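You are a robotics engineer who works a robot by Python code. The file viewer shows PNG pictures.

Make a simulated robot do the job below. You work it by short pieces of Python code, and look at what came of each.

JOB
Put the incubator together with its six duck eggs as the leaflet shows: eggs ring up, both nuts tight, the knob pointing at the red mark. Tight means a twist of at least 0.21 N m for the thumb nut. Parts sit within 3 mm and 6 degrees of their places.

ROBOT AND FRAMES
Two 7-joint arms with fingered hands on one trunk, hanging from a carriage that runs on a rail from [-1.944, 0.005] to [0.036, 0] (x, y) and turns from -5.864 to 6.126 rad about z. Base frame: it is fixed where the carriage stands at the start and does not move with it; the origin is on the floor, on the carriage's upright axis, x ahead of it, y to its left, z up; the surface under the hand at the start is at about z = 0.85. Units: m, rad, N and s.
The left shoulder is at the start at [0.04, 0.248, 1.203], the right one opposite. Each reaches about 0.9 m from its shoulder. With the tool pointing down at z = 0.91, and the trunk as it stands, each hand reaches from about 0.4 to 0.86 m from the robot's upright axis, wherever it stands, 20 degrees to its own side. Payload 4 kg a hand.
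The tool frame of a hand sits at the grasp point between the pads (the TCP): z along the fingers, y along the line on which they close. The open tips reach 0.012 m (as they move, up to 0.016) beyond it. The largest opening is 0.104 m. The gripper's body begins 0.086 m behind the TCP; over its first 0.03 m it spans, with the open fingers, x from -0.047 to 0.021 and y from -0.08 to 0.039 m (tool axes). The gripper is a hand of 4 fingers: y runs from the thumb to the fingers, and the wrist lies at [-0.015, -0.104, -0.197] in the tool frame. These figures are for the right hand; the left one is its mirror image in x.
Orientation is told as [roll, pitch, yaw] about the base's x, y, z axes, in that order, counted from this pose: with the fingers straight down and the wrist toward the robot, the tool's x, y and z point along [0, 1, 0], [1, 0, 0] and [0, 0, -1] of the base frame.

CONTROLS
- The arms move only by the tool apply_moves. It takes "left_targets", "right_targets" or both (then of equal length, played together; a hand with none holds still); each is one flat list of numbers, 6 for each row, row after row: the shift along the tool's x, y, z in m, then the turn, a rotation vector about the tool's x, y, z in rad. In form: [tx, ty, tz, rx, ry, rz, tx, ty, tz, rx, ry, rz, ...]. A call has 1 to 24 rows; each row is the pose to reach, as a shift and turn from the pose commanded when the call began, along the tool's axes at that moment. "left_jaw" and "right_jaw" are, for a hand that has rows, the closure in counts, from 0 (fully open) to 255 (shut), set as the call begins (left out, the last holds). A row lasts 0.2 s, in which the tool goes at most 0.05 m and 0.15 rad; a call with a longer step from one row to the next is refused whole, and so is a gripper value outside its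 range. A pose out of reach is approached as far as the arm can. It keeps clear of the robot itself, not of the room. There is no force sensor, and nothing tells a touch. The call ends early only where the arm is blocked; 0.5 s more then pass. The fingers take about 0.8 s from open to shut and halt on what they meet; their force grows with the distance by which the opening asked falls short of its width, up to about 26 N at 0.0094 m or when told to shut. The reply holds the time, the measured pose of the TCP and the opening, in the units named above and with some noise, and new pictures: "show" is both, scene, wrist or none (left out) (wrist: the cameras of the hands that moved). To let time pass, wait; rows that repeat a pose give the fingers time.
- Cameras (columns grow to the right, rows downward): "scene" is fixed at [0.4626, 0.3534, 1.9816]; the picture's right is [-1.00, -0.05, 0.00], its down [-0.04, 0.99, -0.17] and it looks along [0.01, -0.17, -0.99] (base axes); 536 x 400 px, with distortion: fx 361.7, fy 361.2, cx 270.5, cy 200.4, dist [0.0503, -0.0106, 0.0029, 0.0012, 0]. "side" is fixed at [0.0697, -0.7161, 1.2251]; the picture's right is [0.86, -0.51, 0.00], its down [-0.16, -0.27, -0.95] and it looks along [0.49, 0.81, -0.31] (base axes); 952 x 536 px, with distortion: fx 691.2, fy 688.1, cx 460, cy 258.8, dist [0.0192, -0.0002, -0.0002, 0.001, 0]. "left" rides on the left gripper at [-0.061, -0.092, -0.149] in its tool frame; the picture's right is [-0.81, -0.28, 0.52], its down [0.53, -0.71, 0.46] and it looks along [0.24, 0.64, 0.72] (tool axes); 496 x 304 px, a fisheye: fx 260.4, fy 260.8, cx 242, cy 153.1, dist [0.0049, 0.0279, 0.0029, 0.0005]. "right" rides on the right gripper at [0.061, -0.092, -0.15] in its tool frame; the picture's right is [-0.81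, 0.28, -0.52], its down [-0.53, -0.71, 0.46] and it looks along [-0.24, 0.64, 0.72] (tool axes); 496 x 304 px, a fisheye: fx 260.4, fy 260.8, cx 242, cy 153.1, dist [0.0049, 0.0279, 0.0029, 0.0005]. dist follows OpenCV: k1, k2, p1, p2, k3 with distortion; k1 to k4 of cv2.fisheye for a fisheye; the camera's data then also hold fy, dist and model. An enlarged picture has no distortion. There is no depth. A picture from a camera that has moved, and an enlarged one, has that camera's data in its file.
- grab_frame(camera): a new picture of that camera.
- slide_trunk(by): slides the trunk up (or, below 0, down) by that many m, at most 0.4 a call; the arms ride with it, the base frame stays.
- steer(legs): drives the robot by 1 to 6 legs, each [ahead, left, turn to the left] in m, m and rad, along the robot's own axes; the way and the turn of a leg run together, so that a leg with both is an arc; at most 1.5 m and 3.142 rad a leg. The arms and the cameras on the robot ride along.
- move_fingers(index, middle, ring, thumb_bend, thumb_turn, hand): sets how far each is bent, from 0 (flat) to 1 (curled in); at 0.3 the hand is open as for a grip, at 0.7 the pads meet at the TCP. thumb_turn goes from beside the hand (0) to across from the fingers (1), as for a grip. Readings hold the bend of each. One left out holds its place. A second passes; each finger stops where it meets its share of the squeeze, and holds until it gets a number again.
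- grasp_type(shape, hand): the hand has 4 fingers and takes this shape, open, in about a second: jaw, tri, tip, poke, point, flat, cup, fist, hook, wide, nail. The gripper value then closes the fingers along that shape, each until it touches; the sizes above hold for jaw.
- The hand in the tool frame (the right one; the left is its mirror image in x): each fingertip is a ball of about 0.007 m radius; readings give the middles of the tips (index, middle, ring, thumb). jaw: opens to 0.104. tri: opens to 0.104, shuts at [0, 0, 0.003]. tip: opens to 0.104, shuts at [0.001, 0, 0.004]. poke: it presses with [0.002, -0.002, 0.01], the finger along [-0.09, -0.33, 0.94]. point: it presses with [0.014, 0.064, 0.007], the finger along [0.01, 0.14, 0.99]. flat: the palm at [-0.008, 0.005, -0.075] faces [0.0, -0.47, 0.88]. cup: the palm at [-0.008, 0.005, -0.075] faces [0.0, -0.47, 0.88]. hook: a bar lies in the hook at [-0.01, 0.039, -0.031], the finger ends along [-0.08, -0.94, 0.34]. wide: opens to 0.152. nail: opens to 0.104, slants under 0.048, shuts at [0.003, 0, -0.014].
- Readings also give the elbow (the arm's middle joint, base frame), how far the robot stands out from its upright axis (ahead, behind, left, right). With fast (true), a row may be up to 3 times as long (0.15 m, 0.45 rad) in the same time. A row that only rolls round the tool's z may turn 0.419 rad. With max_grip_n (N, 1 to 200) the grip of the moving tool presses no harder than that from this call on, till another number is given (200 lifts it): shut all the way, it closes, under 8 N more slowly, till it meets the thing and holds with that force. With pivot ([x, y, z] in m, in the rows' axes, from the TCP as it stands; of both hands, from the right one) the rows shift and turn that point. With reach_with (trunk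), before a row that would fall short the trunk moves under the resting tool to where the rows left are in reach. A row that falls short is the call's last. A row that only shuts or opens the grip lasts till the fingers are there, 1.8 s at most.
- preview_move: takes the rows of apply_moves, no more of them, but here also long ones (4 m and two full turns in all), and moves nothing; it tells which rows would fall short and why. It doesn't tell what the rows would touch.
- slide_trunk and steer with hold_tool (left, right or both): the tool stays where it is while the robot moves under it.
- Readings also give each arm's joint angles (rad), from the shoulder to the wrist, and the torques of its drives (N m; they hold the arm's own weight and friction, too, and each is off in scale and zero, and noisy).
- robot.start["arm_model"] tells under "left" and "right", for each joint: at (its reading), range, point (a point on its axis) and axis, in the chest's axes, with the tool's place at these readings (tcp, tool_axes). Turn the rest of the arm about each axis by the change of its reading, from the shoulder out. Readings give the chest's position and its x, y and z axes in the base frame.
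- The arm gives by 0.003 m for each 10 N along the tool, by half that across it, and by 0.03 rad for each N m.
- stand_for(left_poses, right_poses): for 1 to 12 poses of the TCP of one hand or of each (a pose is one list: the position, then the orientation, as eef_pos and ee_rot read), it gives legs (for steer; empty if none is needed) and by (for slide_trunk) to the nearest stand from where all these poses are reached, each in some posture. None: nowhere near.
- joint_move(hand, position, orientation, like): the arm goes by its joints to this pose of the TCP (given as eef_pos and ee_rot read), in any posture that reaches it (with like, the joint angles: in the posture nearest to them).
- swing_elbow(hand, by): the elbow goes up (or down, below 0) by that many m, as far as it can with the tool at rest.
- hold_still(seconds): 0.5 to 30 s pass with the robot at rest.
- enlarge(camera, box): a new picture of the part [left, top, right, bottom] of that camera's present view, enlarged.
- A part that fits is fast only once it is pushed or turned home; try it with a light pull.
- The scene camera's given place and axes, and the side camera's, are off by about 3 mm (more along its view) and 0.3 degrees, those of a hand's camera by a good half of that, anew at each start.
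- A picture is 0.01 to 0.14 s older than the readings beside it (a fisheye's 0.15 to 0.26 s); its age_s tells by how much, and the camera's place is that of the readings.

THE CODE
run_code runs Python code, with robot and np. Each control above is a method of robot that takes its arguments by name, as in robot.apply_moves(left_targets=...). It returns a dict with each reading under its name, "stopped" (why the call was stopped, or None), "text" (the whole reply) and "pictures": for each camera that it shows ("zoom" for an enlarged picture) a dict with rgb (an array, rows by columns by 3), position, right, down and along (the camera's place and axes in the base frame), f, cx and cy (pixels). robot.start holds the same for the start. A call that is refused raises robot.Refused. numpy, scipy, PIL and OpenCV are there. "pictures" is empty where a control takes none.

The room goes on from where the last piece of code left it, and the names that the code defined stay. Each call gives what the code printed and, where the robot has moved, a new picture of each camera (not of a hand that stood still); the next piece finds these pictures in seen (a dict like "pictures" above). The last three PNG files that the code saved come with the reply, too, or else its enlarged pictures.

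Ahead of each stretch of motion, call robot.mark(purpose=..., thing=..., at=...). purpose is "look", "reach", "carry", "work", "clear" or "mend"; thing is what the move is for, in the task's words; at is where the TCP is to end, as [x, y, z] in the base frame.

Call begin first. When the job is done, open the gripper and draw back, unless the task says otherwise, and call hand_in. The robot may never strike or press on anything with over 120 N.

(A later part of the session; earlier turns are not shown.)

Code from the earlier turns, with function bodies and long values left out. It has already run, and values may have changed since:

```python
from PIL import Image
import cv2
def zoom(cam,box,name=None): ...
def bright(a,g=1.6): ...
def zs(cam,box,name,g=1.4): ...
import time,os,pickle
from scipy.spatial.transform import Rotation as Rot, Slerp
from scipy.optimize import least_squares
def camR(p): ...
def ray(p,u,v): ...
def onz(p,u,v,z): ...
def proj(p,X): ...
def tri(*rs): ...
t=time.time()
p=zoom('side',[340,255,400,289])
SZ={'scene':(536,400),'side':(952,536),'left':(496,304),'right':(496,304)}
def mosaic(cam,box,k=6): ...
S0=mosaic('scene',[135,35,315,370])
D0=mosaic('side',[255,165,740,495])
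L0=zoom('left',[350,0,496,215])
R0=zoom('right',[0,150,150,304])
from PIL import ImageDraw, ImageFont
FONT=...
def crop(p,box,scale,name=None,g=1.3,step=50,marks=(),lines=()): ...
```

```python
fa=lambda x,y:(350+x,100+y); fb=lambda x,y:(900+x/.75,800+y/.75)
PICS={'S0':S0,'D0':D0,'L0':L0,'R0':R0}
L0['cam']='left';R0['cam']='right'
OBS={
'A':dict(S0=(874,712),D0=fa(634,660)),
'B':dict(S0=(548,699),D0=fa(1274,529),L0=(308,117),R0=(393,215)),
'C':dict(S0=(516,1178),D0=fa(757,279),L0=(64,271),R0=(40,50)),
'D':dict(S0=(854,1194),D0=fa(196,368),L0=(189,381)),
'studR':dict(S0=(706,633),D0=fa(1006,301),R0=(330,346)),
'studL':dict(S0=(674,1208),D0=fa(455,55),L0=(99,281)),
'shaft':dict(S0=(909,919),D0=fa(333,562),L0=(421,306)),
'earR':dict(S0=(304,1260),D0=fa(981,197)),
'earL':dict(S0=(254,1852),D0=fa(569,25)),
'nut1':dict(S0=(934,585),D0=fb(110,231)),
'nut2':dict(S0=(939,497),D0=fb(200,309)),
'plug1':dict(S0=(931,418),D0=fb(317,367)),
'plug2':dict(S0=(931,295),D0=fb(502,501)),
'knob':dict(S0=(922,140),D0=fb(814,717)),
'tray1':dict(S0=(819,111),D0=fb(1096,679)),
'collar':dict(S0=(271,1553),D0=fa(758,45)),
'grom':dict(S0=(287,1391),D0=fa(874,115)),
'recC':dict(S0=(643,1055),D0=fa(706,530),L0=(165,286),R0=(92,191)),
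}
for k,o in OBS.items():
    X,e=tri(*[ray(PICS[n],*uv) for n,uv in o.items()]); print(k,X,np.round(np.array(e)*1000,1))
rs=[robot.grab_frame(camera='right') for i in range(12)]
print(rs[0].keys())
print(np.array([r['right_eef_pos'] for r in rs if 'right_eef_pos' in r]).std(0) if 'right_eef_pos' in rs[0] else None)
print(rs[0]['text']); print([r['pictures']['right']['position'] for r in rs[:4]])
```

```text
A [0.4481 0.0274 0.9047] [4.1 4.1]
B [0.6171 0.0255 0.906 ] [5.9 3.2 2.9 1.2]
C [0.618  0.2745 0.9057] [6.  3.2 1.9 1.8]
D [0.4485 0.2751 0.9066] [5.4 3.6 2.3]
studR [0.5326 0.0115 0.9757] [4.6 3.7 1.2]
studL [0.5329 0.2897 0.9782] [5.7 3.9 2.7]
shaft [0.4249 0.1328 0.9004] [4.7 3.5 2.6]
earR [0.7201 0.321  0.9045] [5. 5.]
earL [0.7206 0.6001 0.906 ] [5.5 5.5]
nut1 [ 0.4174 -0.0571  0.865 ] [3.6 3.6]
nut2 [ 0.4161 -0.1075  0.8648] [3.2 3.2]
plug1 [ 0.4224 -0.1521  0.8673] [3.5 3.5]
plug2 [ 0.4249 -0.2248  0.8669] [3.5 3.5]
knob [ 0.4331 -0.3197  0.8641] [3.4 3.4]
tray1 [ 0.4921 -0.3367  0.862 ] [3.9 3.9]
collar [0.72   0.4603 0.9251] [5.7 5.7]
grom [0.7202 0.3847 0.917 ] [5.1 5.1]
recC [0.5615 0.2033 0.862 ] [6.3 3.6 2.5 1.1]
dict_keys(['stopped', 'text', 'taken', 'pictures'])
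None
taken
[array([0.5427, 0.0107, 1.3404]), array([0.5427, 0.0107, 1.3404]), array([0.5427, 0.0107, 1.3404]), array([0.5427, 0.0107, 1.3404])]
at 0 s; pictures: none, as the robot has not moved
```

```python
CAL={c:np.zeros(6) for c in SZ}
SIG={'scene':[.003,.003,.005,.0052,.0052,.0052],'side':[.003,.003,.005,.0052,.0052,.0052],'left':[.0017,.0017,.0028,.003,.003,.003],'right':[.0017,.0017,.0028,.003,.003,.003]}
def orth(R):
    U,_,V=np.linalg.svd(R); return U@V
def fix(p,c=None,e=None):
    c=CAL[p['cam']] if c is None else c
    if e is None: e=p.get('e')
    if e is not None: c=c+e
    R=orth(camR(p)); R2=R@Rot.from_rotvec(c[3:]).as_matrix()
    q=dict(p); q.update(position=np.array(p['position'])+R@c[:3],right=R2[:,0],down=R2[:,1],along=R2[:,2]); return q
def ba_points():
    names=list(OBS); cams=list(SZ)
    X0=np.array([tri(*[ray(fix(PICS[n]),*uv) for n,uv in OBS[k].items()])[0] for k in names])
    def res(x):
        C={c:x[6*i:6*i+6] for i,c in enumerate(cams)}; X=x[24:].reshape(-1,3)
        P={n:fix(p,C[p['cam']]) for n,p in PICS.items()}
        r=[C[c]/SIG[c] for c in cams]
        for k,Xk in zip(names,X):
            for n,uv in OBS[k].items(): r.append((proj(P[n],Xk)-uv)/1.5)
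        return np.concatenate(r)
    s=least_squares(res,np.concatenate([np.concatenate([CAL[c] for c in cams]),X0.ravel()]),x_scale=0.001)
    for i,c in enumerate(cams): CAL[c]=s.x[6*i:6*i+6]
    print('rms',np.sqrt(np.mean(s.fun[24:]**2))*1.5)
    return dict(zip(names,s.x[24:].reshape(-1,3)))
LM=ba_points()
for c in CAL: print(c,CAL[c])
for k,v in LM.items(): print(k,v)
# kinematics
AM=robot.start['arm_model']
R0T=np.array([[0,1,0],[1,0,0],[0,0,-1.]]).T
def rpy2R(r): return Rot.from_euler('xyz',r).as_matrix()@R0T
def R2rpy(R): return Rot.from_matrix(R@R0T.T).as_euler('xyz')
def Ry(yaw_deg): return rpy2R([0,0,np.radians(yaw_deg)])
def rv(v): return Rot.from_rotvec(v).as_matrix()
def fk(h,q,chest=(0,0,1.2026),full=False):
    m=AM[h]; R=np.eye(3); t=np.zeros(3); pts=[];ax=[]
    for i in range(7):
        a=np.array(m['axis'][i]);a=a/np.linalg.norm(a); p=np.array(m['point'][i])
        pts.append(R@p+t+chest); ax.append(R@a)
        Ri=rv(a*(q[i]-m['at'][i])); t=R@(p-Ri@p)+t; R=R@Ri
    P=R@np.array(m['tcp'])+t+chest; RT=R@orth(np.array(m['tool_axes']).T)
    return (P,RT,np.array(pts),np.array(ax)) if full else (P,RT)
def ik(h,P,R,q0,chest=(0,0,1.2026),it=60):
    q=np.array(q0,float); rg=np.array(AM[h]['range']); lo,hi=rg[:,0]+.03,rg[:,1]-.03
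    for k in range(it):
        p,r,pts,ax=fk(h,q,chest,True)
        e=np.concatenate([P-p,0.3*Rot.from_matrix(R@r.T).as_rotvec()])
        if np.linalg.norm(e)<2e-4: break
        J=np.vstack([np.cross(ax,p-pts).T,0.3*ax.T]); w=np.ones(7)
        for _ in range(3):
            Jw=J*w; dq=w*(Jw.T@np.linalg.solve(Jw@Jw.T+1e-4*np.eye(6),e))
            bad=((q+dq<lo)&(dq<0)&(q<lo+1e-3))|((q+dq>hi)&(dq>0)&(q>hi-1e-3))
            if not bad.any(): break
            w[bad]=0
        dq*=min(1,0.25/np.abs(dq).max()); q=np.clip(q+dq,lo,hi)
    return q,np.linalg.norm(e)
ST=dict(robot.start)
print(fk('right',ST['right_joint angles']),fk('left',ST['left_joint angles']))
print(robot.preview_move(right_targets=[-0.26,-0.1,0.32,0,0,-1.57])['text'])
```

```text
rms 0.4010355412869516
scene [-0.0015 -0.0013 -0.002   0.0032 -0.0022  0.0043]
side [-0.001  -0.0005  0.0015  0.0009 -0.0019 -0.0011]
left [ 0.0001  0.0005  0.0015 -0.0003 -0.0005  0.0001]
right [ 0.0003  0.0003 -0.0009  0.0006 -0.0012 -0.0012]
A [0.4484 0.0248 0.9075]
B [0.6171 0.0251 0.9071]
C [0.6177 0.2736 0.9074]
D [0.4491 0.2744 0.9073]
studR [0.5324 0.0101 0.9785]
studL [0.5334 0.2892 0.9787]
shaft [0.4255 0.132  0.901 ]
earR [0.7201 0.3183 0.9078]
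earL [0.7209 0.597  0.9088]
nut1 [ 0.4175 -0.0596  0.8682]
nut2 [ 0.4159 -0.1099  0.868 ]
plug1 [ 0.4222 -0.1545  0.8707]
plug2 [ 0.4247 -0.227   0.8706]
knob [ 0.4326 -0.3215  0.8682]
tray1 [ 0.4916 -0.3384  0.8664]
collar [0.7202 0.4573 0.9282]
grom [0.7202 0.382  0.9201]
recC [0.5617 0.2027 0.8635]
(array([ 0.6342, -0.052 ,  1.1898]), array([[-0.0005,  1.    , -0.0008],
       [ 1.    ,  0.0005,  0.0007],
       [ 0.0007, -0.0008, -1.    ]])) (array([0.4247, 0.4743, 1.1342]), array([[ 0.    ,  1.    , -0.0001],
       [ 1.    , -0.    , -0.001 ],
       [-0.001 , -0.0001, -1.    ]]))
right hand would fall short: row 1 (row 1: joint 7 at its end (1 is at the shoulder); short by 0.228 m and 0.855 rad; another posture of the arm reaches the last pose; with reach_with the robot looks for a place from which the rows are in reach)
right fingertips at the last pose, as now bent (base frame): [[0.528, -0.254, 0.867], [0.545, -0.253, 0.866], [0.562, -0.253, 0.87], [0.534, -0.371, 0.868]]
at 0 s; pictures: scene, side
```

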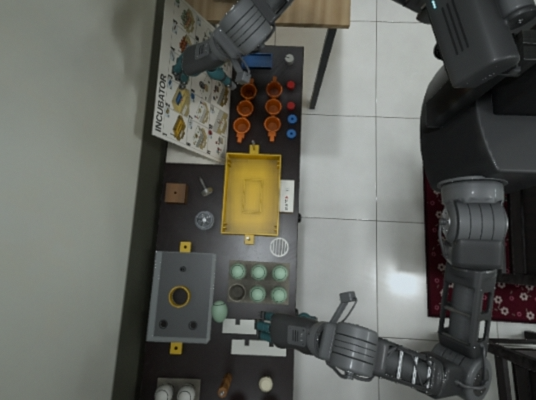

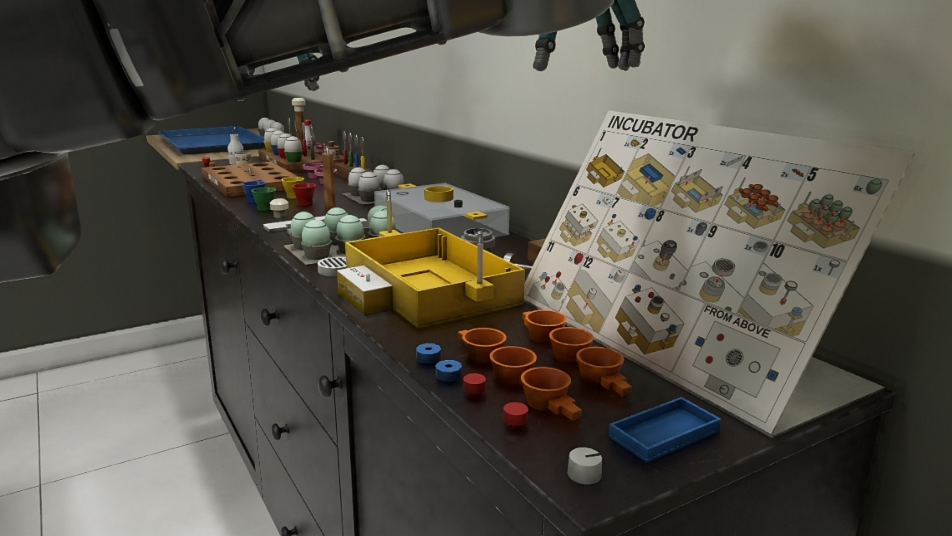

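```python
def follow(h,q0,poses,chest=(0,0,1.2026)):
    q=np.array(q0);out=[]
    for P,R in poses:
        q,e=ik(h,np.array(P),R,q,chest); out.append((q,e))
    return out
def yawrange(h,P,y0,seed,chest=(0,0,1.2026)):
    q0,e=ik(h,np.array(P),Ry(y0),seed,chest,200)
    if e>1e-3: return None
    res=[]
    for s in(-1,1):
        q=q0.copy();y=y0
        while abs(y-y0)<400:
            q2,e=ik(h,np.array(P),Ry(y+s*5),q,chest)
            if e>1e-3 or np.abs(q2-q).max()>0.5: break
            q=q2;y+=s*5
        res.append((y,np.round(q,2)))
    return np.round(q0,2),res
qR=np.array(ST['right_joint angles']);qL=np.array(ST['left_joint angles'])
qRf=qR+np.array([0,0,0,0,np.pi,-2*qR[5],np.pi])
print(fk('right',qRf))
for nm,P in dict(tray=(.538,-.313,.865),center=(.533,.15,.87),nutR=(.533,.01,.975),nutL=(.533,.289,.975),nutpick=(.417,-.06,.86),knob=(.43,-.32,.86)).items():
    for sn,h,sd in(('Rcur','right',qR),('Rflip','right',qRf),('Lcur','left',qL)):
        print(nm,sn,yawrange(h,P,20 if h=='right' else -20,sd))
```

```text
(array([ 0.6342, -0.0519,  1.1898]), array([[-0.0005,  1.    , -0.0009],
       [ 1.    ,  0.0005,  0.0008],
       [ 0.0008, -0.0009, -1.    ]]))
tray Rcur (array([ 1.27,  1.26, -1.61,  1.9 , -2.07,  0.7 , -2.65]), [(-320, array([ 1.19,  1.25, -1.49,  1.79, -1.62,  0.68,  2.93])), (30, array([ 1.45,  1.25, -1.81,  1.85, -1.82,  0.6 , -2.97]))])
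tray Rflip (array([ 1.27,  1.26, -1.61,  1.9 ,  1.07, -0.7 ,  0.49]), [(-130, array([ 1.37,  0.64, -1.65,  1.32,  1.35, -1.98,  2.95])), (200, array([ 1.42,  0.6 , -1.72,  1.11,  1.67, -1.94, -2.96]))])
tray Lcur None
center Rcur (array([ 1.38,  0.06, -1.72,  1.45, -2.37,  1.13, -1.87]), [(-50, array([ 1.26, -0.37, -1.57,  0.86, -2.42,  1.81, -1.06])), (65, array([ 1.49,  0.13, -1.83,  1.35, -1.7 ,  0.64, -2.97]))])
center Rflip (array([ 1.38,  0.06, -1.72,  1.45,  0.77, -1.13,  1.27]), [(-50, array([ 1.26, -0.37, -1.57,  0.86,  0.72, -1.81,  2.09])), (130, array([ 1.31, -0.27, -1.47,  0.45,  1.95, -1.43, -1.63]))])
center Lcur (array([-1.12,  2.51,  0.63,  1.97,  0.76, -0.55,  1.52]), [(-45, array([-1.07,  2.54,  0.53,  1.87,  1.28, -0.17,  0.68])), (-15, array([-1.12,  2.53,  0.63,  1.98,  0.75, -0.61,  1.62]))])
nutR Rcur (array([ 1.5 ,  0.5 , -1.58,  1.87, -2.22,  1.23, -2.02]), [(-305, array([ 2.28,  0.18, -2.54,  1.77, -0.65,  0.19,  2.96])), (60, array([ 1.61,  0.57, -1.69,  1.75, -1.66,  0.82, -2.97]))])
nutR Rflip (array([ 1.5 ,  0.5 , -1.58,  1.87,  0.93, -1.23,  1.12]), [(-125, array([ 1.9 , -0.34, -2.47,  0.81,  2.46, -1.83,  2.97])), (215, array([ 1.74, -0.25, -2.16,  0.66,  2.29, -1.97, -2.96]))])
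nutR Lcur None
nutL Rcur None
nutL Rflip None
nutL Lcur (array([-0.68,  2.14,  0.41,  2.02,  1.42, -0.51,  0.65]), [(-135, array([-1.12,  2.51,  0.66,  1.23,  2.73, -1.5 , -2.2 ])), (95, array([-1.1 ,  2.54,  0.87,  1.7 ,  1.58, -1.68,  2.6 ]))])
nutpick Rcur (array([ 1.3 ,  0.77, -1.77,  2.25, -2.61,  1.2 , -1.78]), [(-315, array([ 0.07,  0.22, -0.43,  2.2 , -2.74,  1.53,  2.97])), (70, array([ 1.64,  0.81, -2.08,  2.09, -1.88,  0.51, -2.97]))])
nutpick Rflip (array([ 1.3 ,  0.77, -1.77,  2.25,  0.53, -1.2 ,  1.36]), [(-80, array([ 1.41,  0.25, -1.8 ,  1.79,  1.24, -1.98,  2.96])), (250, array([ 1.57,  0.17, -1.95,  1.6 ,  1.68, -1.82, -2.94]))])
nutpick Lcur None
knob Rcur (array([ 1.23,  1.54, -1.68,  2.24, -2.27,  0.66, -2.49]), [(-315, array([ 1.08,  1.52, -1.5 ,  2.1 , -1.63,  0.59,  2.86])), (30, array([ 1.24,  1.54, -1.68,  2.19, -2.03,  0.59, -2.85]))])
knob Rflip (array([ 1.23,  1.54, -1.68,  2.24,  0.87, -0.66,  0.65]), [(-110, array([ 1.31,  0.94, -1.66,  1.92,  1.18, -1.98,  2.93])), (220, array([ 1.42,  0.89, -1.77,  1.74,  1.54, -1.91, -2.95]))])
knob Lcur None
at 0 s; pictures: none, as the robot has not moved
```

```python
def Z(cam,box):
    p=zoom(cam,[int(round(b)) for b in box]); p['cam']=cam; return p
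def tipsW(h,st=None):
    st=st or ST
    return np.array(st[h+'_eef_pos'])+np.array(st[h+'_fingertips'])@rpy2R(st[h+'_ee_rot']).T
p=Z('side',[510,0,670,90]); crop(fix(p),[0,0,952,537],1.2,'a.png',g=2,step=0,marks=tipsW('right'))
p=Z('side',[270,45,350,100]); crop(fix(p),[0,0,952,537],1,'b.png',g=2,step=0,marks=tipsW('left'))
crop(fix(S0),[180,0,720,360],2,'c.png',g=1.6,step=0,marks=tipsW('right'))
```

```text
at 0 s; pictures: a.png, b.png, c.png
```

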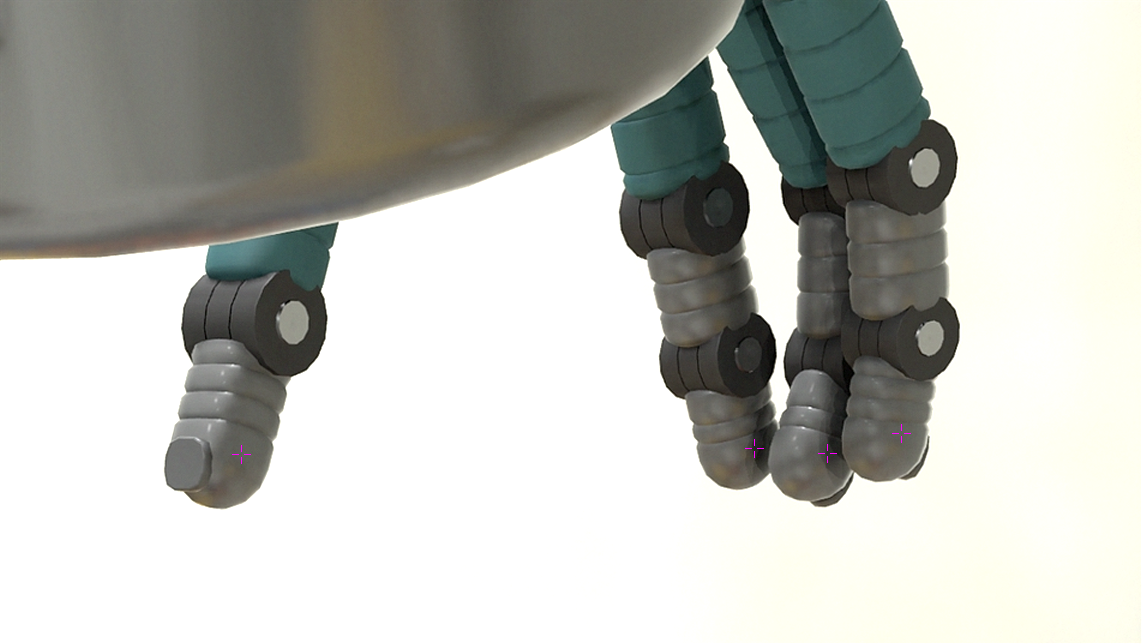

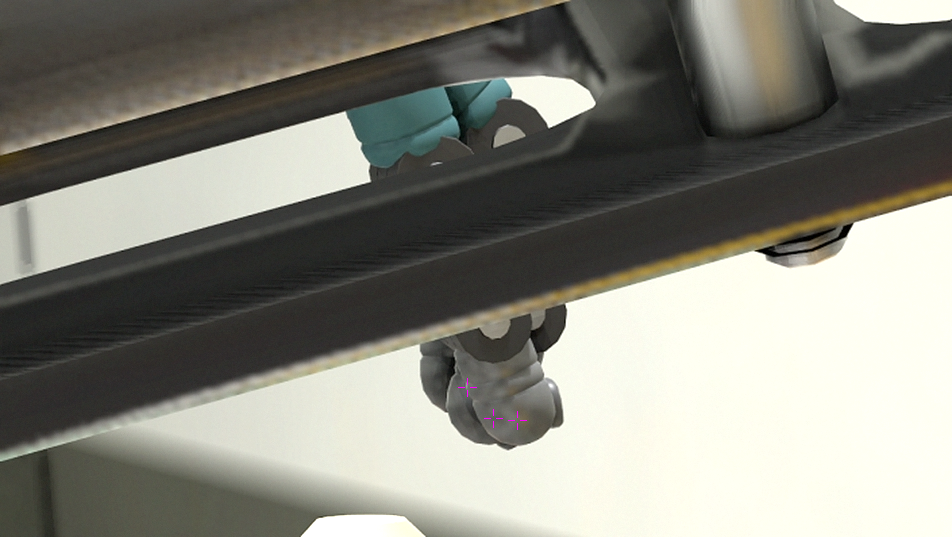

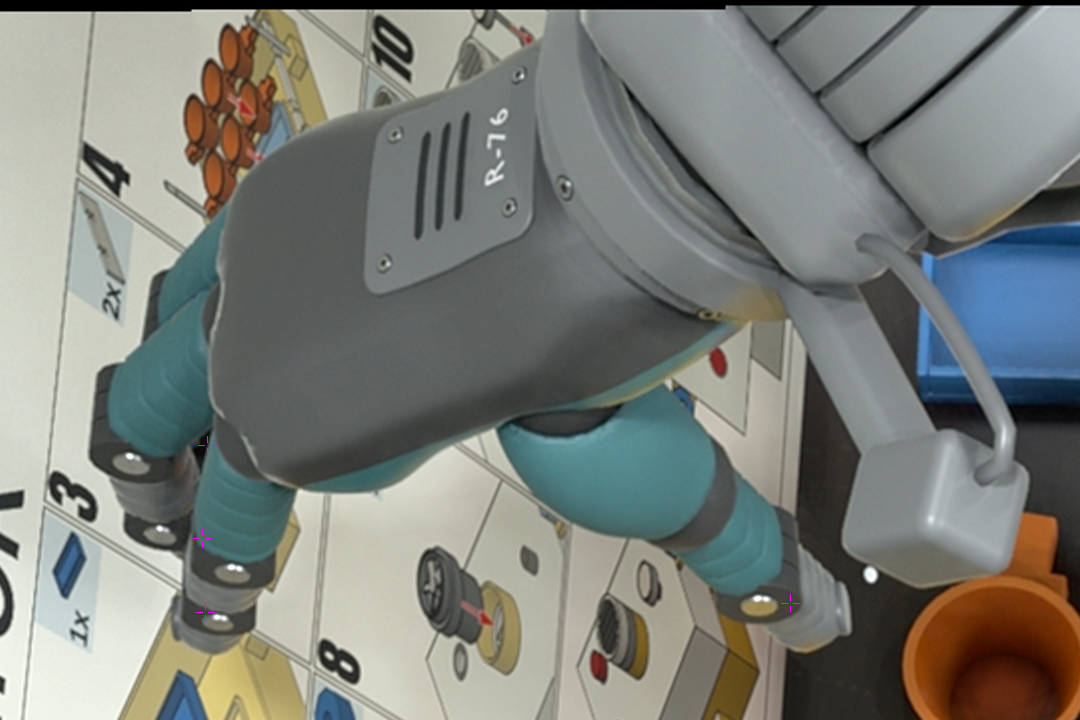

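```python
s,d=fix(S0),fix(D0)
def onvert(p,u,v,X):
    o,dd=ray(p,u,v); t=np.dot(np.array(X[:2])-o[:2],dd[:2])/np.dot(dd[:2],dd[:2]); return o+t*dd
print('A bottom',onvert(d,*fa(634,884),LM['A']),'B bottom',onvert(d,*fa(1265,738),LM['B']),'floor top',onvert(d,*fa(634,866),LM['A']))
print('tray bottom',onvert(d,*fb(1088,741),LM['tray1']))
T=lambda a,b:tri(ray(s,*a),ray(d,*b))
for nm,a,b in [('tray x-y+',(816,192),fb(923,570)),('tray x+y+',(640,188),fb(1245,448)),('tray x+y-',(644,108),fb(1421,546)),
 ('rack1 c1',(822,526),fb(360,178)),('rack1 c2',(827,424),fb(490,266)),('rack1 c3',(832,322),fb(637,366)),
 ('rack2 c1',(639,537),fb(639,91)),('rack2 c2',(659,434),fb(752,174)),('rack2 c3',(680,331),fb(881,268)),
 ('tab1 end x-',(846,247),fb(757,520)),('tab1 end x+',(826,246),fb(797,508)),
 ('fan',(412,1101),fa(993,305)),('grille',(863,1262),fa(133,487)),
 ('guide C1 top inner',(552,1146),fa(757,319)),('guide C2',(554,1122),fa(781,331)),
 ('ctrl x-y-',(952,864),fa(309,663)),('ctrl x-y+',(946,1053),fa(147,536)),
 ('lid x-y-',(472,1300),fa(710,222)),('lid x+y-',(131,1283),fa(1183,154)),('lid x-y+',(435,1828),fa(370,60)),('lid x+y+',(80,1811),fa(795,8)),
 ('vent',(352,1721),fa(540,71)),
 ]:
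    X,e=T(a,b); print(nm,X,np.round(e[0]*1000,1))
print('guide bottom',onvert(d,*fa(781,475),T((554,1122),fa(781,331))[0]))
print('studR base',onvert(d,*fa(1004,614),LM['studR']),'thread start',onvert(d,*fa(1006,371),LM['studR']),'shaft base',onvert(d,*fa(333,601),LM['shaft']))
crop(S0,[500,680,900,880],3.5,'a.png',step=20,g=1.1)
crop(S0,[430,1540,930,1920],2.6,'b.png',step=50,g=1.1)
crop(D0,[0,200,560,620],2.4,'c.png',step=50,g=1.1)
```

```text
A bottom [0.4476 0.0252 0.8553] B bottom [0.6166 0.0255 0.8544] floor top [0.4477 0.0252 0.8596]
tray bottom [ 0.4914 -0.3382  0.8518]
tray x-y+ [ 0.4909 -0.2891  0.8654] 0.1
tray x+y+ [ 0.59   -0.2877  0.8653] 0.0
tray x+y- [ 0.5904 -0.3368  0.8652] 0.0
rack1 c1 [ 0.4789 -0.086   0.8795] 0.6
rack1 c2 [ 0.4789 -0.145   0.8789] 0.2
rack1 c3 [ 0.4786 -0.2046  0.8786] 0.1
rack2 c1 [ 0.5778 -0.0763  0.8789] 0.0
rack2 c2 [ 0.57   -0.1356  0.8787] 0.2
rack2 c3 [ 0.5616 -0.1957  0.879 ] 0.4
tab1 end x- [ 0.4728 -0.256   0.8662] 0.2
tab1 end x+ [ 0.4839 -0.2563  0.8659] 0.2
fan [0.6733 0.2364 0.901 ] 0.4
grille [0.4419 0.3062 0.8663] 0.5
guide C1 top inner [0.6039 0.2549 0.902 ] 2.7
guide C2 [0.6041 0.2425 0.9016] 3.1
ctrl x-y- [0.4047 0.0999 0.8906] 0.4
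ctrl x-y+ [0.4047 0.1991 0.891 ] 0.4
lid x-y- [0.6355 0.3344 0.9078] 0.1
lid x+y- [0.805  0.3331 0.9072] 0.2
lid x-y+ [0.6364 0.5825 0.9085] 0.3
lid x+y+ [0.8054 0.5821 0.9086] 0.0
vent [0.6791 0.5357 0.9089] 0.1
guide bottom [0.6064 0.2411 0.8603]
studR base [0.5327 0.0099 0.9067] thread start [0.5326 0.0099 0.9628] shaft base [0.4251 0.1322 0.8914]
at 0 s; pictures: a.png, b.png, c.png
```

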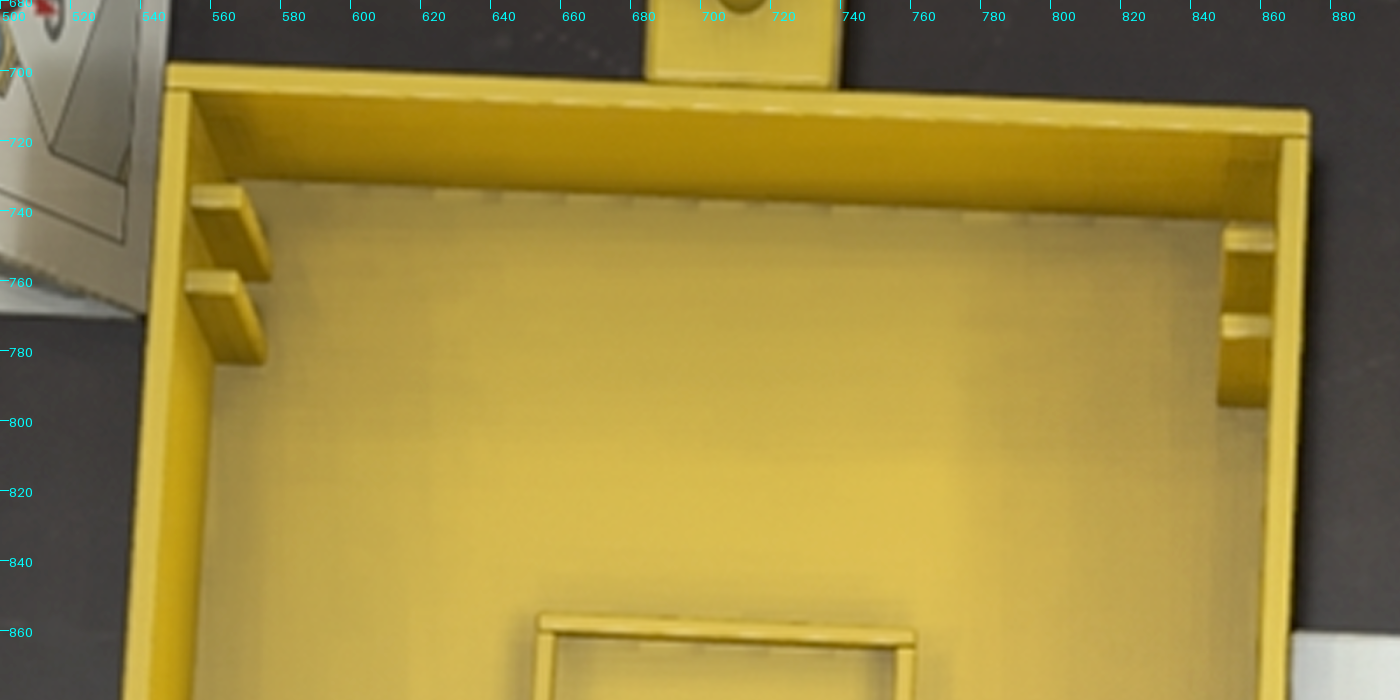

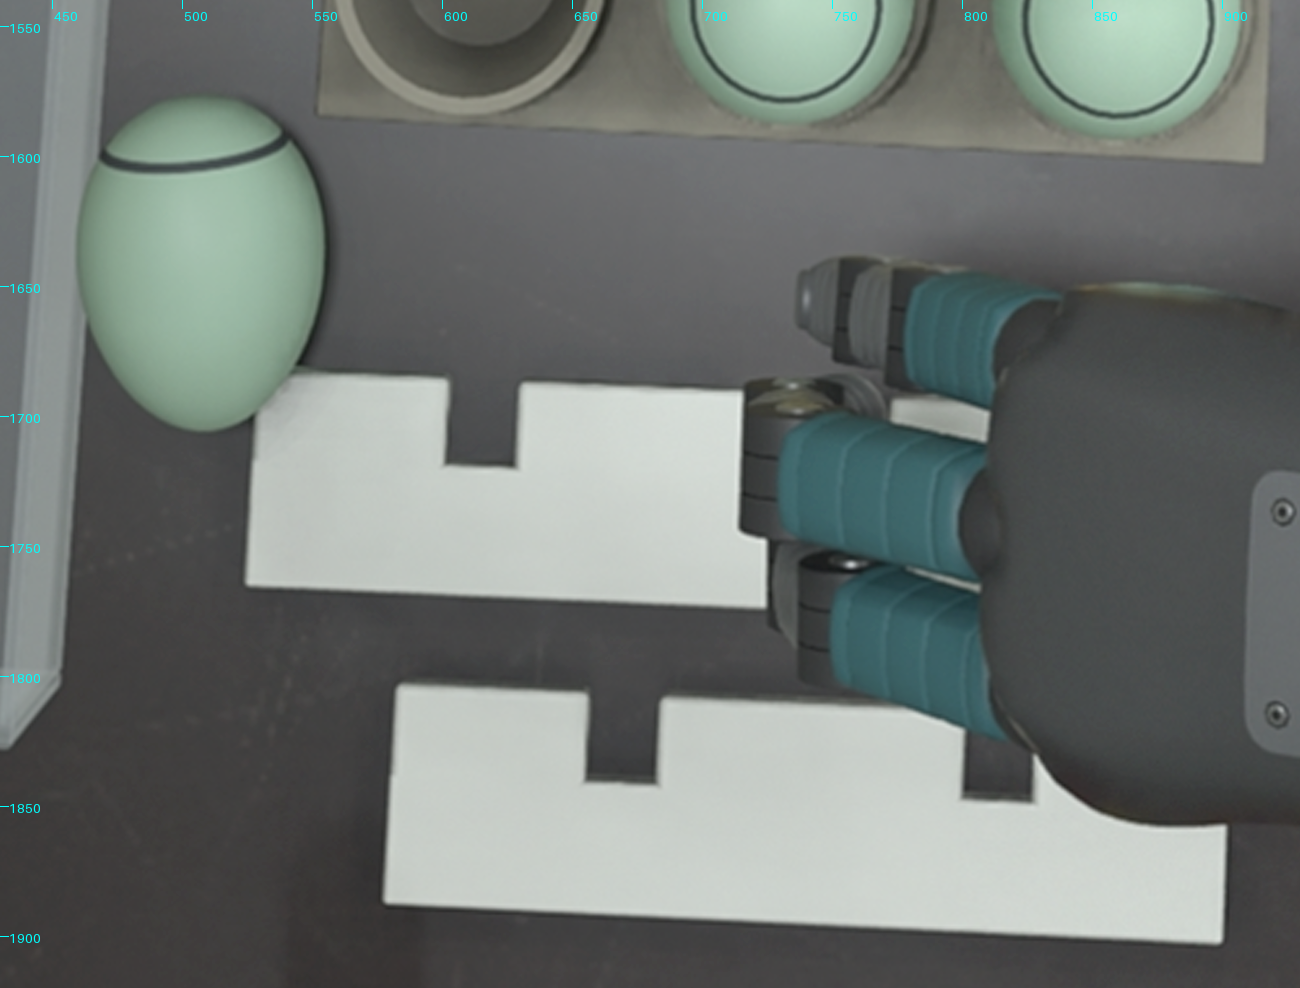

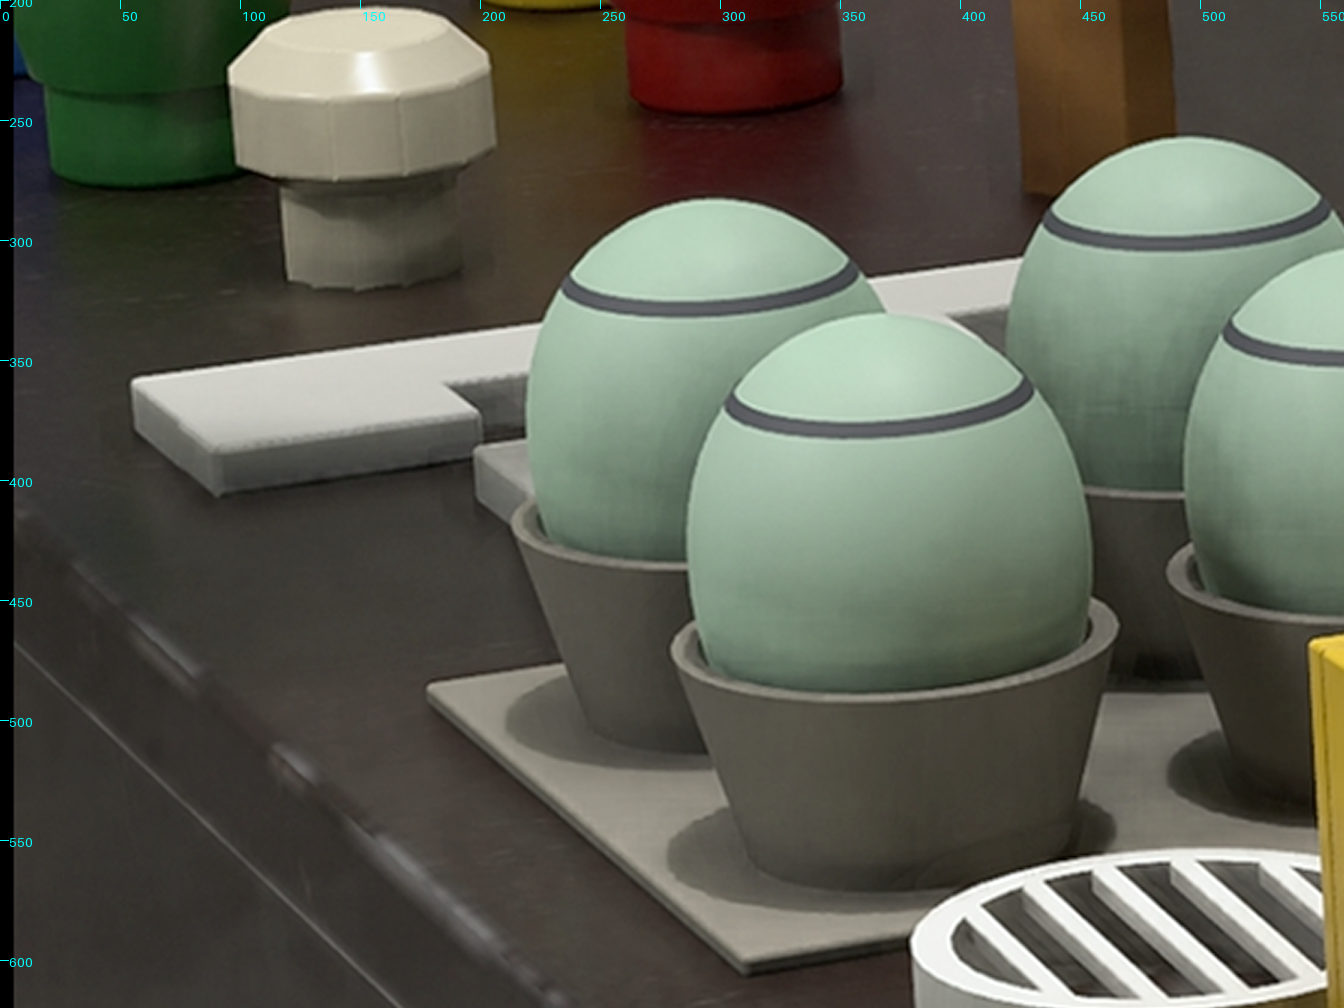

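```python
X,e=T((107,590),(0,0)) if False else (None,None)
full=robot.start['pictures']['side']; 
# leaflet corners
pl=Z('side',[520,100,920,440]); 
lt=tri(ray(s,107,590),ray(fix(pl),404,17)); lb=tri(ray(s,541,770),ray(fix(pl),271,316)); print('leaflet top',lt,'bottom',lb, 'bottom far',onz(fix(pl),659,530,0.852))
def jsim(h,q0,q1,n=11):
    for t in np.linspace(0,1,n):
        q=q0+(q1-q0)*t; P,R,pts,ax=fk(h,q,full=True)
        print(round(t,1),P,'z',np.round(R[:,2],2),'cam',np.round(P+R@[0.061,-0.092,-0.15],2),'elb',np.round(pts[3],2))
for P in [(0.54,-0.313,0.96),(0.5,-0.31,1.05)]:
    q1,e=ik('right',np.array(P),Ry(90),[1.27,1.26,-1.61,1.9,1.07,-0.7,0.49],it=200); print(q1,e); jsim('right',qR,q1)
```

```text
leaflet top (array([0.7758, 0.0489, 1.1156]), [0.0010330564865118099, 0.0010330564865115293]) bottom (array([0.6289, 0.0461, 0.85  ]), [0.0025309963222082546, 0.002530996322208254]) bottom far [ 0.6256 -0.3689  0.852 ]
[ 1.4019  1.0803 -1.4595  1.4658  2.1124 -1.3063 -1.287 ] 7.332503563501555e-07
0.0 [ 0.6342 -0.052   1.1898] z [-0.  0. -1.] cam [0.54 0.01 1.34] elb [ 0.34 -0.35  1.28]
0.1 [0.6022 0.0108 1.1814] z [-0.23  0.44 -0.87] cam [ 0.55 -0.01  1.36] elb [ 0.34 -0.37  1.27]
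0.2 [0.5844 0.051  1.2253] z [-0.38  0.8  -0.47] cam [ 0.57 -0.05  1.38] elb [ 0.33 -0.39  1.25]
0.3 [0.6045 0.0478 1.295 ] z [-0.31  0.95  0.06] cam [ 0.61 -0.12  1.38] elb [ 0.32 -0.41  1.24]
0.4 [ 0.6632 -0.0058  1.3482] z [-0.    0.85  0.53] cam [ 0.64 -0.19  1.36] elb [ 0.31 -0.43  1.23]
0.5 [ 0.7377 -0.0983  1.3486] z [0.43 0.53 0.73] cam [ 0.67 -0.26  1.31] elb [ 0.3  -0.44  1.22]
0.6 [ 0.7926 -0.2025  1.2843] z [0.81 0.12 0.57] cam [ 0.66 -0.32  1.23] elb [ 0.29 -0.46  1.21]
0.7 [ 0.7984 -0.2873  1.1737] z [ 0.97 -0.21  0.12] cam [ 0.63 -0.36  1.17] elb [ 0.27 -0.48  1.2 ]
0.8 [ 0.7461 -0.3314  1.0572] z [ 0.84 -0.34 -0.42] cam [ 0.58 -0.38  1.12] elb [ 0.25 -0.49  1.19]
0.9 [ 0.6503 -0.3335  0.9775] z [ 0.47 -0.25 -0.85] cam [ 0.52 -0.39  1.1 ] elb [ 0.24 -0.51  1.18]
1.0 [ 0.54  -0.313  0.96 ] z [-0. -0. -1.] cam [ 0.48 -0.4   1.11] elb [ 0.22 -0.52  1.18]
[ 1.5267  1.1933 -1.3991  1.6464  2.1445 -1.4146 -1.127 ] 2.145305138918211e-05
0.0 [ 0.6342 -0.052   1.1898] z [-0.  0. -1.] cam [0.54 0.01 1.34] elb [ 0.34 -0.35  1.28]
0.1 [0.5994 0.0119 1.1925] z [-0.22  0.46 -0.86] cam [ 0.54 -0.01  1.37] elb [ 0.33 -0.37  1.27]
0.2 [0.5767 0.0507 1.2488] z [-0.36  0.81 -0.45] cam [ 0.56 -0.06  1.4 ] elb [ 0.33 -0.39  1.26]
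0.3 [0.5899 0.0433 1.3311] z [-0.3   0.95  0.1 ] cam [ 0.59 -0.12  1.41] elb [ 0.32 -0.42  1.25]
0.4 [ 0.6413 -0.0155  1.3961] z [-0.    0.81  0.58] cam [ 0.62 -0.2   1.4 ] elb [ 0.3  -0.44  1.24]
0.5 [ 0.7097 -0.1108  1.4067] z [0.42 0.47 0.78] cam [ 0.64 -0.27  1.35] elb [ 0.29 -0.46  1.23]
0.6 [ 0.7613 -0.2132  1.3507] z [0.8  0.06 0.6 ] cam [ 0.63 -0.33  1.29] elb [ 0.27 -0.48  1.22]
0.7 [ 0.7667 -0.2918  1.247 ] z [ 0.96 -0.25  0.13] cam [ 0.6  -0.36  1.22] elb [ 0.25 -0.5   1.22]
0.8 [ 0.7148 -0.3286  1.1367] z [ 0.84 -0.34 -0.43] cam [ 0.54 -0.38  1.19] elb [ 0.23 -0.51  1.21]
0.9 [ 0.6171 -0.3271  1.0628] z [ 0.47 -0.23 -0.85] cam [ 0.49 -0.38  1.18] elb [ 0.21 -0.53  1.21]
1.0 [ 0.5  -0.31  1.05] z [ 0.  0. -1.] cam [ 0.44 -0.4   1.2 ] elb [ 0.19 -0.54  1.2 ]
at 0 s; pictures: 072_zoom.png
```

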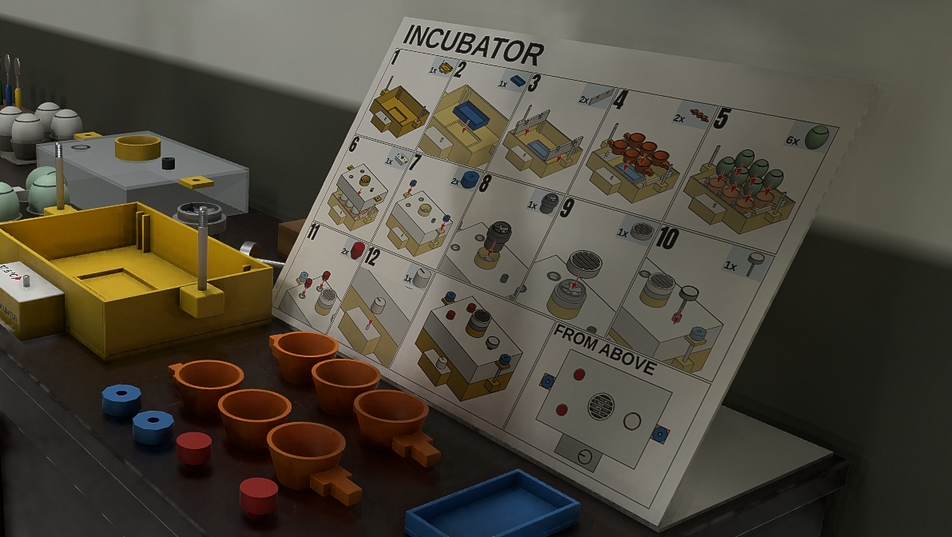

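```python
CMD={h:(np.array(AM[h]['tcp'])+[0,0,1.2026],orth(np.array(AM[h]['tool_axes']).T)) for h in('left','right')}
LOG=[]
def meas(h): return np.array(ST[h+'_eef_pos']),rpy2R(ST[h+'_ee_rot'])
def dense(start,wps,blend):
    Ps=[np.array(start[0],float)]+[np.array(w[0],float) for w in wps]; Rs=[start[1]]+[w[1] for w in wps]
    seg=[max(np.linalg.norm(Ps[i+1]-Ps[i]),0.3*np.linalg.norm(Rot.from_matrix(Rs[i].T@Rs[i+1]).as_rotvec()),1e-6) for i in range(len(wps))]
    S=np.concatenate([[0],np.cumsum(seg)]); t=np.linspace(0,S[-1],600)
    P=np.stack([np.interp(t,S,np.array(Ps)[:,k]) for k in range(3)],1)
    Q=Slerp(S,Rot.from_matrix(np.array(Rs)))(np.clip(t,0,S[-1])).as_quat()
    for i in range(1,len(Q)):
        if Q[i]@Q[i-1]<0: Q[i]=-Q[i]
    if len(wps)>1 and blend>0:
        k=int(blend/S[-1]*600); A=np.hstack([P,Q]); B=A.copy()
        for i in range(600):
            m=min(k,i,599-i); B[i]=A[i-m:i+m+1].mean(0)
        P,Q=B[:,:3],B[:,3:]
    return P,Rot.from_quat(Q)
def plan(start,wps,v=0.046,w=0.14,blend=0.04,n=None,ease=True):
    P,Q=dense(start,wps,blend)
    ds=np.maximum(np.linalg.norm(np.diff(P,axis=0),axis=1)/v,(Q[:-1].inv()*Q[1:]).magnitude()/w)+1e-9
    S=np.concatenate([[0],np.cumsum(ds)])
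    def prof(N):
        a=np.ones(N)
        if ease and N>=4: a[0]=.6;a[-1]=.35;a[-2]=.75
        elif ease and N>=2: a[-1]=.6
        return a
    N=1
    while prof(N).sum()<S[-1]: N+=1
    if n: N=max(N,n)
    a=np.cumsum(prof(N)); a=a/a[-1]*S[-1]; idx=np.interp(a,S,np.arange(600))
    sl=Slerp(np.arange(600),Q)
    out=[(np.array([np.interp(i,np.arange(600),P[:,k]) for k in range(3)]),sl(min(i,599)).as_matrix()) for i in idx]
    out[-1]=(np.array(wps[-1][0],float),wps[-1][1]); return out
def rows(h,poses):
    P0,R0_=CMD[h]; return [float(x) for P,R in poses for x in np.concatenate([R0_.T@(P-P0),Rot.from_matrix(R0_.T@R).as_rotvec()])]
def cnt(w): return int(np.clip(round(255*(1-w/0.104)),0,255))
def report(hs):
    for h in hs:
        P,R=meas(h); print(h,'t',ST['time'],'P',P,'rpy',np.round(np.degrees(ST[h+'_ee_rot']),1),'err mm',np.round((P-CMD[h][0])*1000,1),'deg',np.round(np.degrees(Rot.from_matrix(R@CMD[h][1].T).as_rotvec()),2),'w',ST[h+'_width'],'q',ST[h+'_joint angles'])
        print('   tips',ST[h+'_fingertips'],'bend',ST[h+'_bend'],'tq',ST[h+'_joint torques'])
def upd(r):
    ST.update({k:v for k,v in r.items() if k!='pictures'}); LOG.append({k:v for k,v in r.items() if k!='pictures'})
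    if r.get('stopped'): print('STOPPED:',r['stopped'])
def play(left=None,right=None,lj=None,rj=None,quiet=False,**kw):
    T_={h:p for h,p in(('left',left),('right',right)) if p}; N=max(len(p) for p in T_.values())
    T_={h:p+[p[-1]]*(N-len(p)) for h,p in T_.items()}
    for i in range(0,N,24):
        a=dict(kw)
        for h,p in T_.items():
            a[h+'_targets']=rows(h,p[i:i+24]); j=lj if h=='left' else rj
            if j is not None and i==0: a[h+'_jaw']=j
        r=robot.apply_moves(**a); upd(r)
        for h,p in T_.items(): CMD[h]=p[i:i+24][-1]
        extra=[l for l in r['text'].split('\n') if not any(l.startswith(k) for k in('time','left_','right_','trunk travel','robot x','stands out','chest '))]
        if extra: print('MSG',extra)
        if r.get('stopped'): report(T_); raise RuntimeError('stopped')
    if not quiet: report(T_)
    return r
def go(h,wps,jaw=None,v=0.046,w=0.14,blend=0.04,n=None,**kw):
    return play(**{h:plan(CMD[h],wps,v,w,blend,n),('lj' if h=='left' else 'rj'):jaw},**kw)
def grip(h,jaw,force=None,**kw):
    if force: kw['max_grip_n']=force
    return play(**{h:[CMD[h]],('lj' if h=='left' else 'rj'):jaw},**kw)
def prev(h,wps,**k):
    p=plan(CMD[h],wps,**k); 
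    if len(p)>24: p=[p[int(i)] for i in np.linspace(0,len(p)-1,24)]
    print(len(p),robot.preview_move(**{h+'_targets':rows(h,p)})['text'])
def mark(p,t,at): robot.mark(purpose=p,thing=t,at=[float(x) for x in at])
print(robot.preview_move(right_targets=[0]*6,left_targets=[0]*6)['text'])
trayC=np.array([0.5407,-0.313]); 
prev('right',[((0.545,-0.30,1.0),Ry(-89)),((0.545,-0.313,0.93),Ry(-89)),((0.545,-0.313,0.866),Ry(-89))])
print(robot.preview_move(right_targets=rows('right',[((np.array([0.545,-0.313,0.866])),Ry(-89)),(np.array([0.545,-0.3,1.0]),Ry(-89)),(np.array([0.533,0.15,1.02]),Ry(0)),(np.array([0.533,0.15,0.87]),Ry(0))]))['text'])
p=Z('side',[500,95,930,440])
```

```text
every row is in reach
left fingertips at the last pose, as now bent (base frame): [[0.483, 0.468, 1.132], [0.484, 0.485, 1.131], [0.485, 0.502, 1.135], [0.366, 0.474, 1.133]]
right fingertips at the last pose, as now bent (base frame): [[0.692, -0.046, 1.187], [0.693, -0.063, 1.186], [0.693, -0.08, 1.19], [0.575, -0.052, 1.188]]
16 every row is in reach
right fingertips at the last pose, as now bent (base frame): [[0.552, -0.371, 0.863], [0.535, -0.372, 0.862], [0.518, -0.372, 0.866], [0.544, -0.254, 0.864]]
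every row is in reach
right fingertips at the last pose, as now bent (base frame): [[0.591, 0.156, 0.867], [0.592, 0.139, 0.866], [0.592, 0.122, 0.87], [0.474, 0.15, 0.868]]
at 0 s; pictures: scene, side, 076_zoom.png
```

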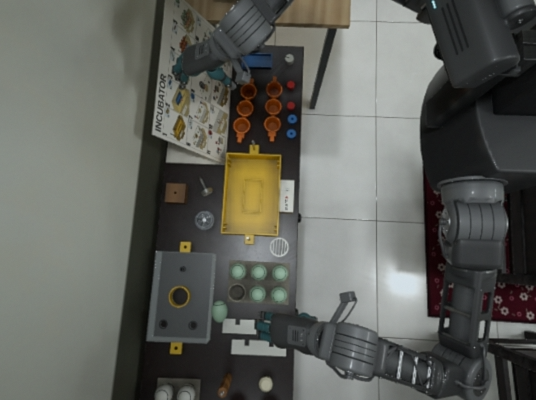

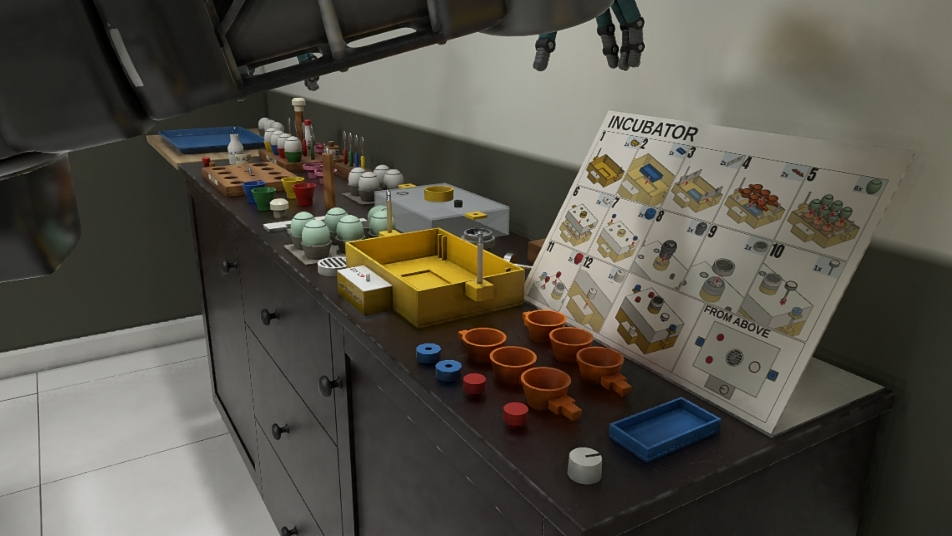

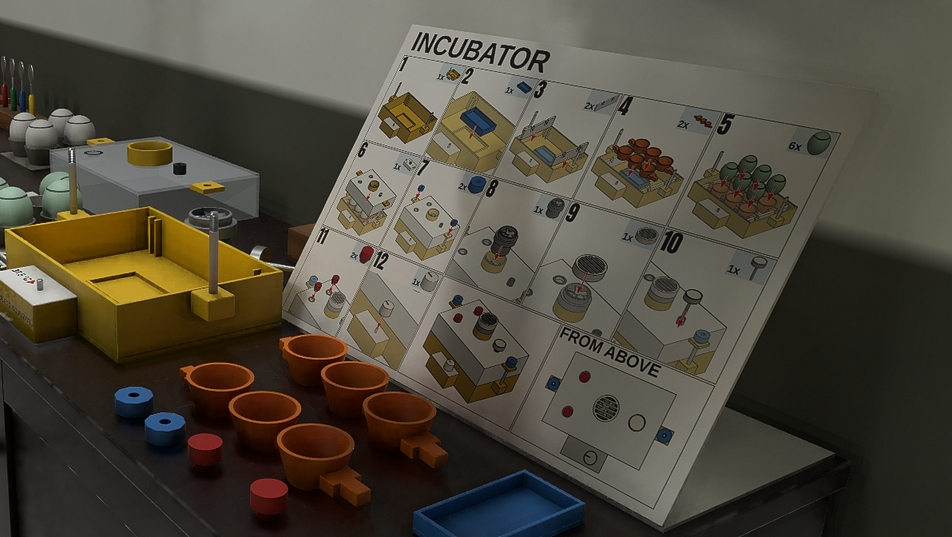

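```python
def rawproj(p,X):
    c=(np.atleast_2d(X)-np.array(p['position']))@camR(p); k=p['dist']
    if p['model']=='fisheye':
        r=np.hypot(c[:,0],c[:,1]); th=np.arctan2(r,c[:,2]); td=th*(1+k[0]*th**2+k[1]*th**4+k[2]*th**6+k[3]*th**8); x,y=c[:,0]/r*td,c[:,1]/r*td
    else:
        x,y=c[:,0]/c[:,2],c[:,1]/c[:,2]; r2=x*x+y*y; g=1+k[0]*r2+k[1]*r2*r2
        x,y=x*g+2*k[2]*x*y+k[3]*(r2+2*x*x),y*g+k[2]*(r2+2*y*y)+2*k[3]*x*y
    return np.stack([p['cx']+p['f']*x,p['cy']+p['fy']*y],-1)
def raw(cam):
    p=robot.grab_frame(camera=cam)['pictures'][cam]; p['cam']=cam; return p
def boxof(cam,X,size,rp=None):
    rp=rp or raw(cam); X=np.atleast_2d(X); size=np.ones(3)*size
    C=np.array([[a,b,c] for a in(-1,1) for b in(-1,1) for c in(-1,1)])*size
    uv=rawproj(fix(rp),(X[:,None]+C[None]*0.75).reshape(-1,3)); W,H=SZ[cam]
    lo=np.clip(uv.min(0),0,[W-8,H-8]); hi=np.clip(uv.max(0),lo+8,[W,H]); return [*lo,*hi]
def look(cam,X,size=0.03,k=None):
    b=boxof(cam,X,size); W,H=SZ[cam]
    if k and (b[2]-b[0]>W/k or b[3]-b[1]>H/k):
        b=[min(b[0],W-W/k-1),min(b[1],H-H/k-1),b[2],b[3]]
        return mosaic(cam,b,k)
    return Z(cam,b)
def view(p,X,half,px=600,up=None,lines=(),marks=(),g=1.3,name=None):
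    # re-aims the (corrected) picture at X
    p=fix(p); X=np.array(X,float); a=X-p['position']; dist=np.linalg.norm(a); a/=dist
    if up is None: up=np.array([0,-1.,0]) if p['cam']=='scene' else np.array([0,0,1.])
    r=np.cross(a,up); r/=np.linalg.norm(r); dn=np.cross(a,r)
    hw,hh=(half,half) if np.isscalar(half) else half
    f=px/2*dist/hw; W,H=px,int(px*hh/hw)
    q=dict(position=p['position'],right=r,down=dn,along=a,f=f,cx=W/2,cy=H/2,cam=p['cam'])
    K=lambda p:np.array([[p['f'],0,p['cx']],[0,p['f'],p['cy']],[0,0,1]])
    Hm=K(q)@camR(q).T@camR(p)@np.linalg.inv(K(p))
    q['rgb']=cv2.warpPerspective(p['rgb'],Hm,(W,H),flags=cv2.INTER_CUBIC)
    q['img']=crop(q,[0,0,W,H],1,name,g=g,step=100,marks=marks,lines=lines); return q
def sheet(qs,name,cols=None):
    ims=[q['img'] if isinstance(q,dict) else q for q in qs]; cols=cols or len(ims); w=max(i.width for i in ims);h=max(i.height for i in ims)
    I=Image.new('RGB',(w*cols,h*int(np.ceil(len(ims)/cols))))
    for k,i in enumerate(ims): I.paste(i,((k%cols)*w,(k//cols)*h))
    I.save(name)
BC=np.array([0.533,0.1495,0.9073])
L1=look('left',[LM[k] for k in('A','B','C','D','studL','shaft')],0.015,4); R1=look('right',[LM[k] for k in('A','B','C','studR','recC')],0.015,4)
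L2=look('left',[[0.43,0.36,0.88],[0.43,0.6,0.86],[0.8,0.33,0.9],[0.8,0.58,0.9]],0.02,4)
F0=Z('side',[510,0,670,90]); F0tips=tipsW('right'); F0L=Z('side',[270,45,350,100]); F0Ltips=tipsW('left')
print(L1['rgb'].shape,R1['rgb'].shape,L2['rgb'].shape)
view(L1,BC,(0.2,0.14),1300,name='a.png');view(R1,BC,(0.2,0.16),1200,name='b.png');view(L2,[0.6,0.48,0.87],(0.22,0.2),1200,name='c.png');
```

```text
(757, 590, 3) (766, 554, 3) (1221, 851, 3)
at 0 s; pictures: a.png, b.png, c.png
```

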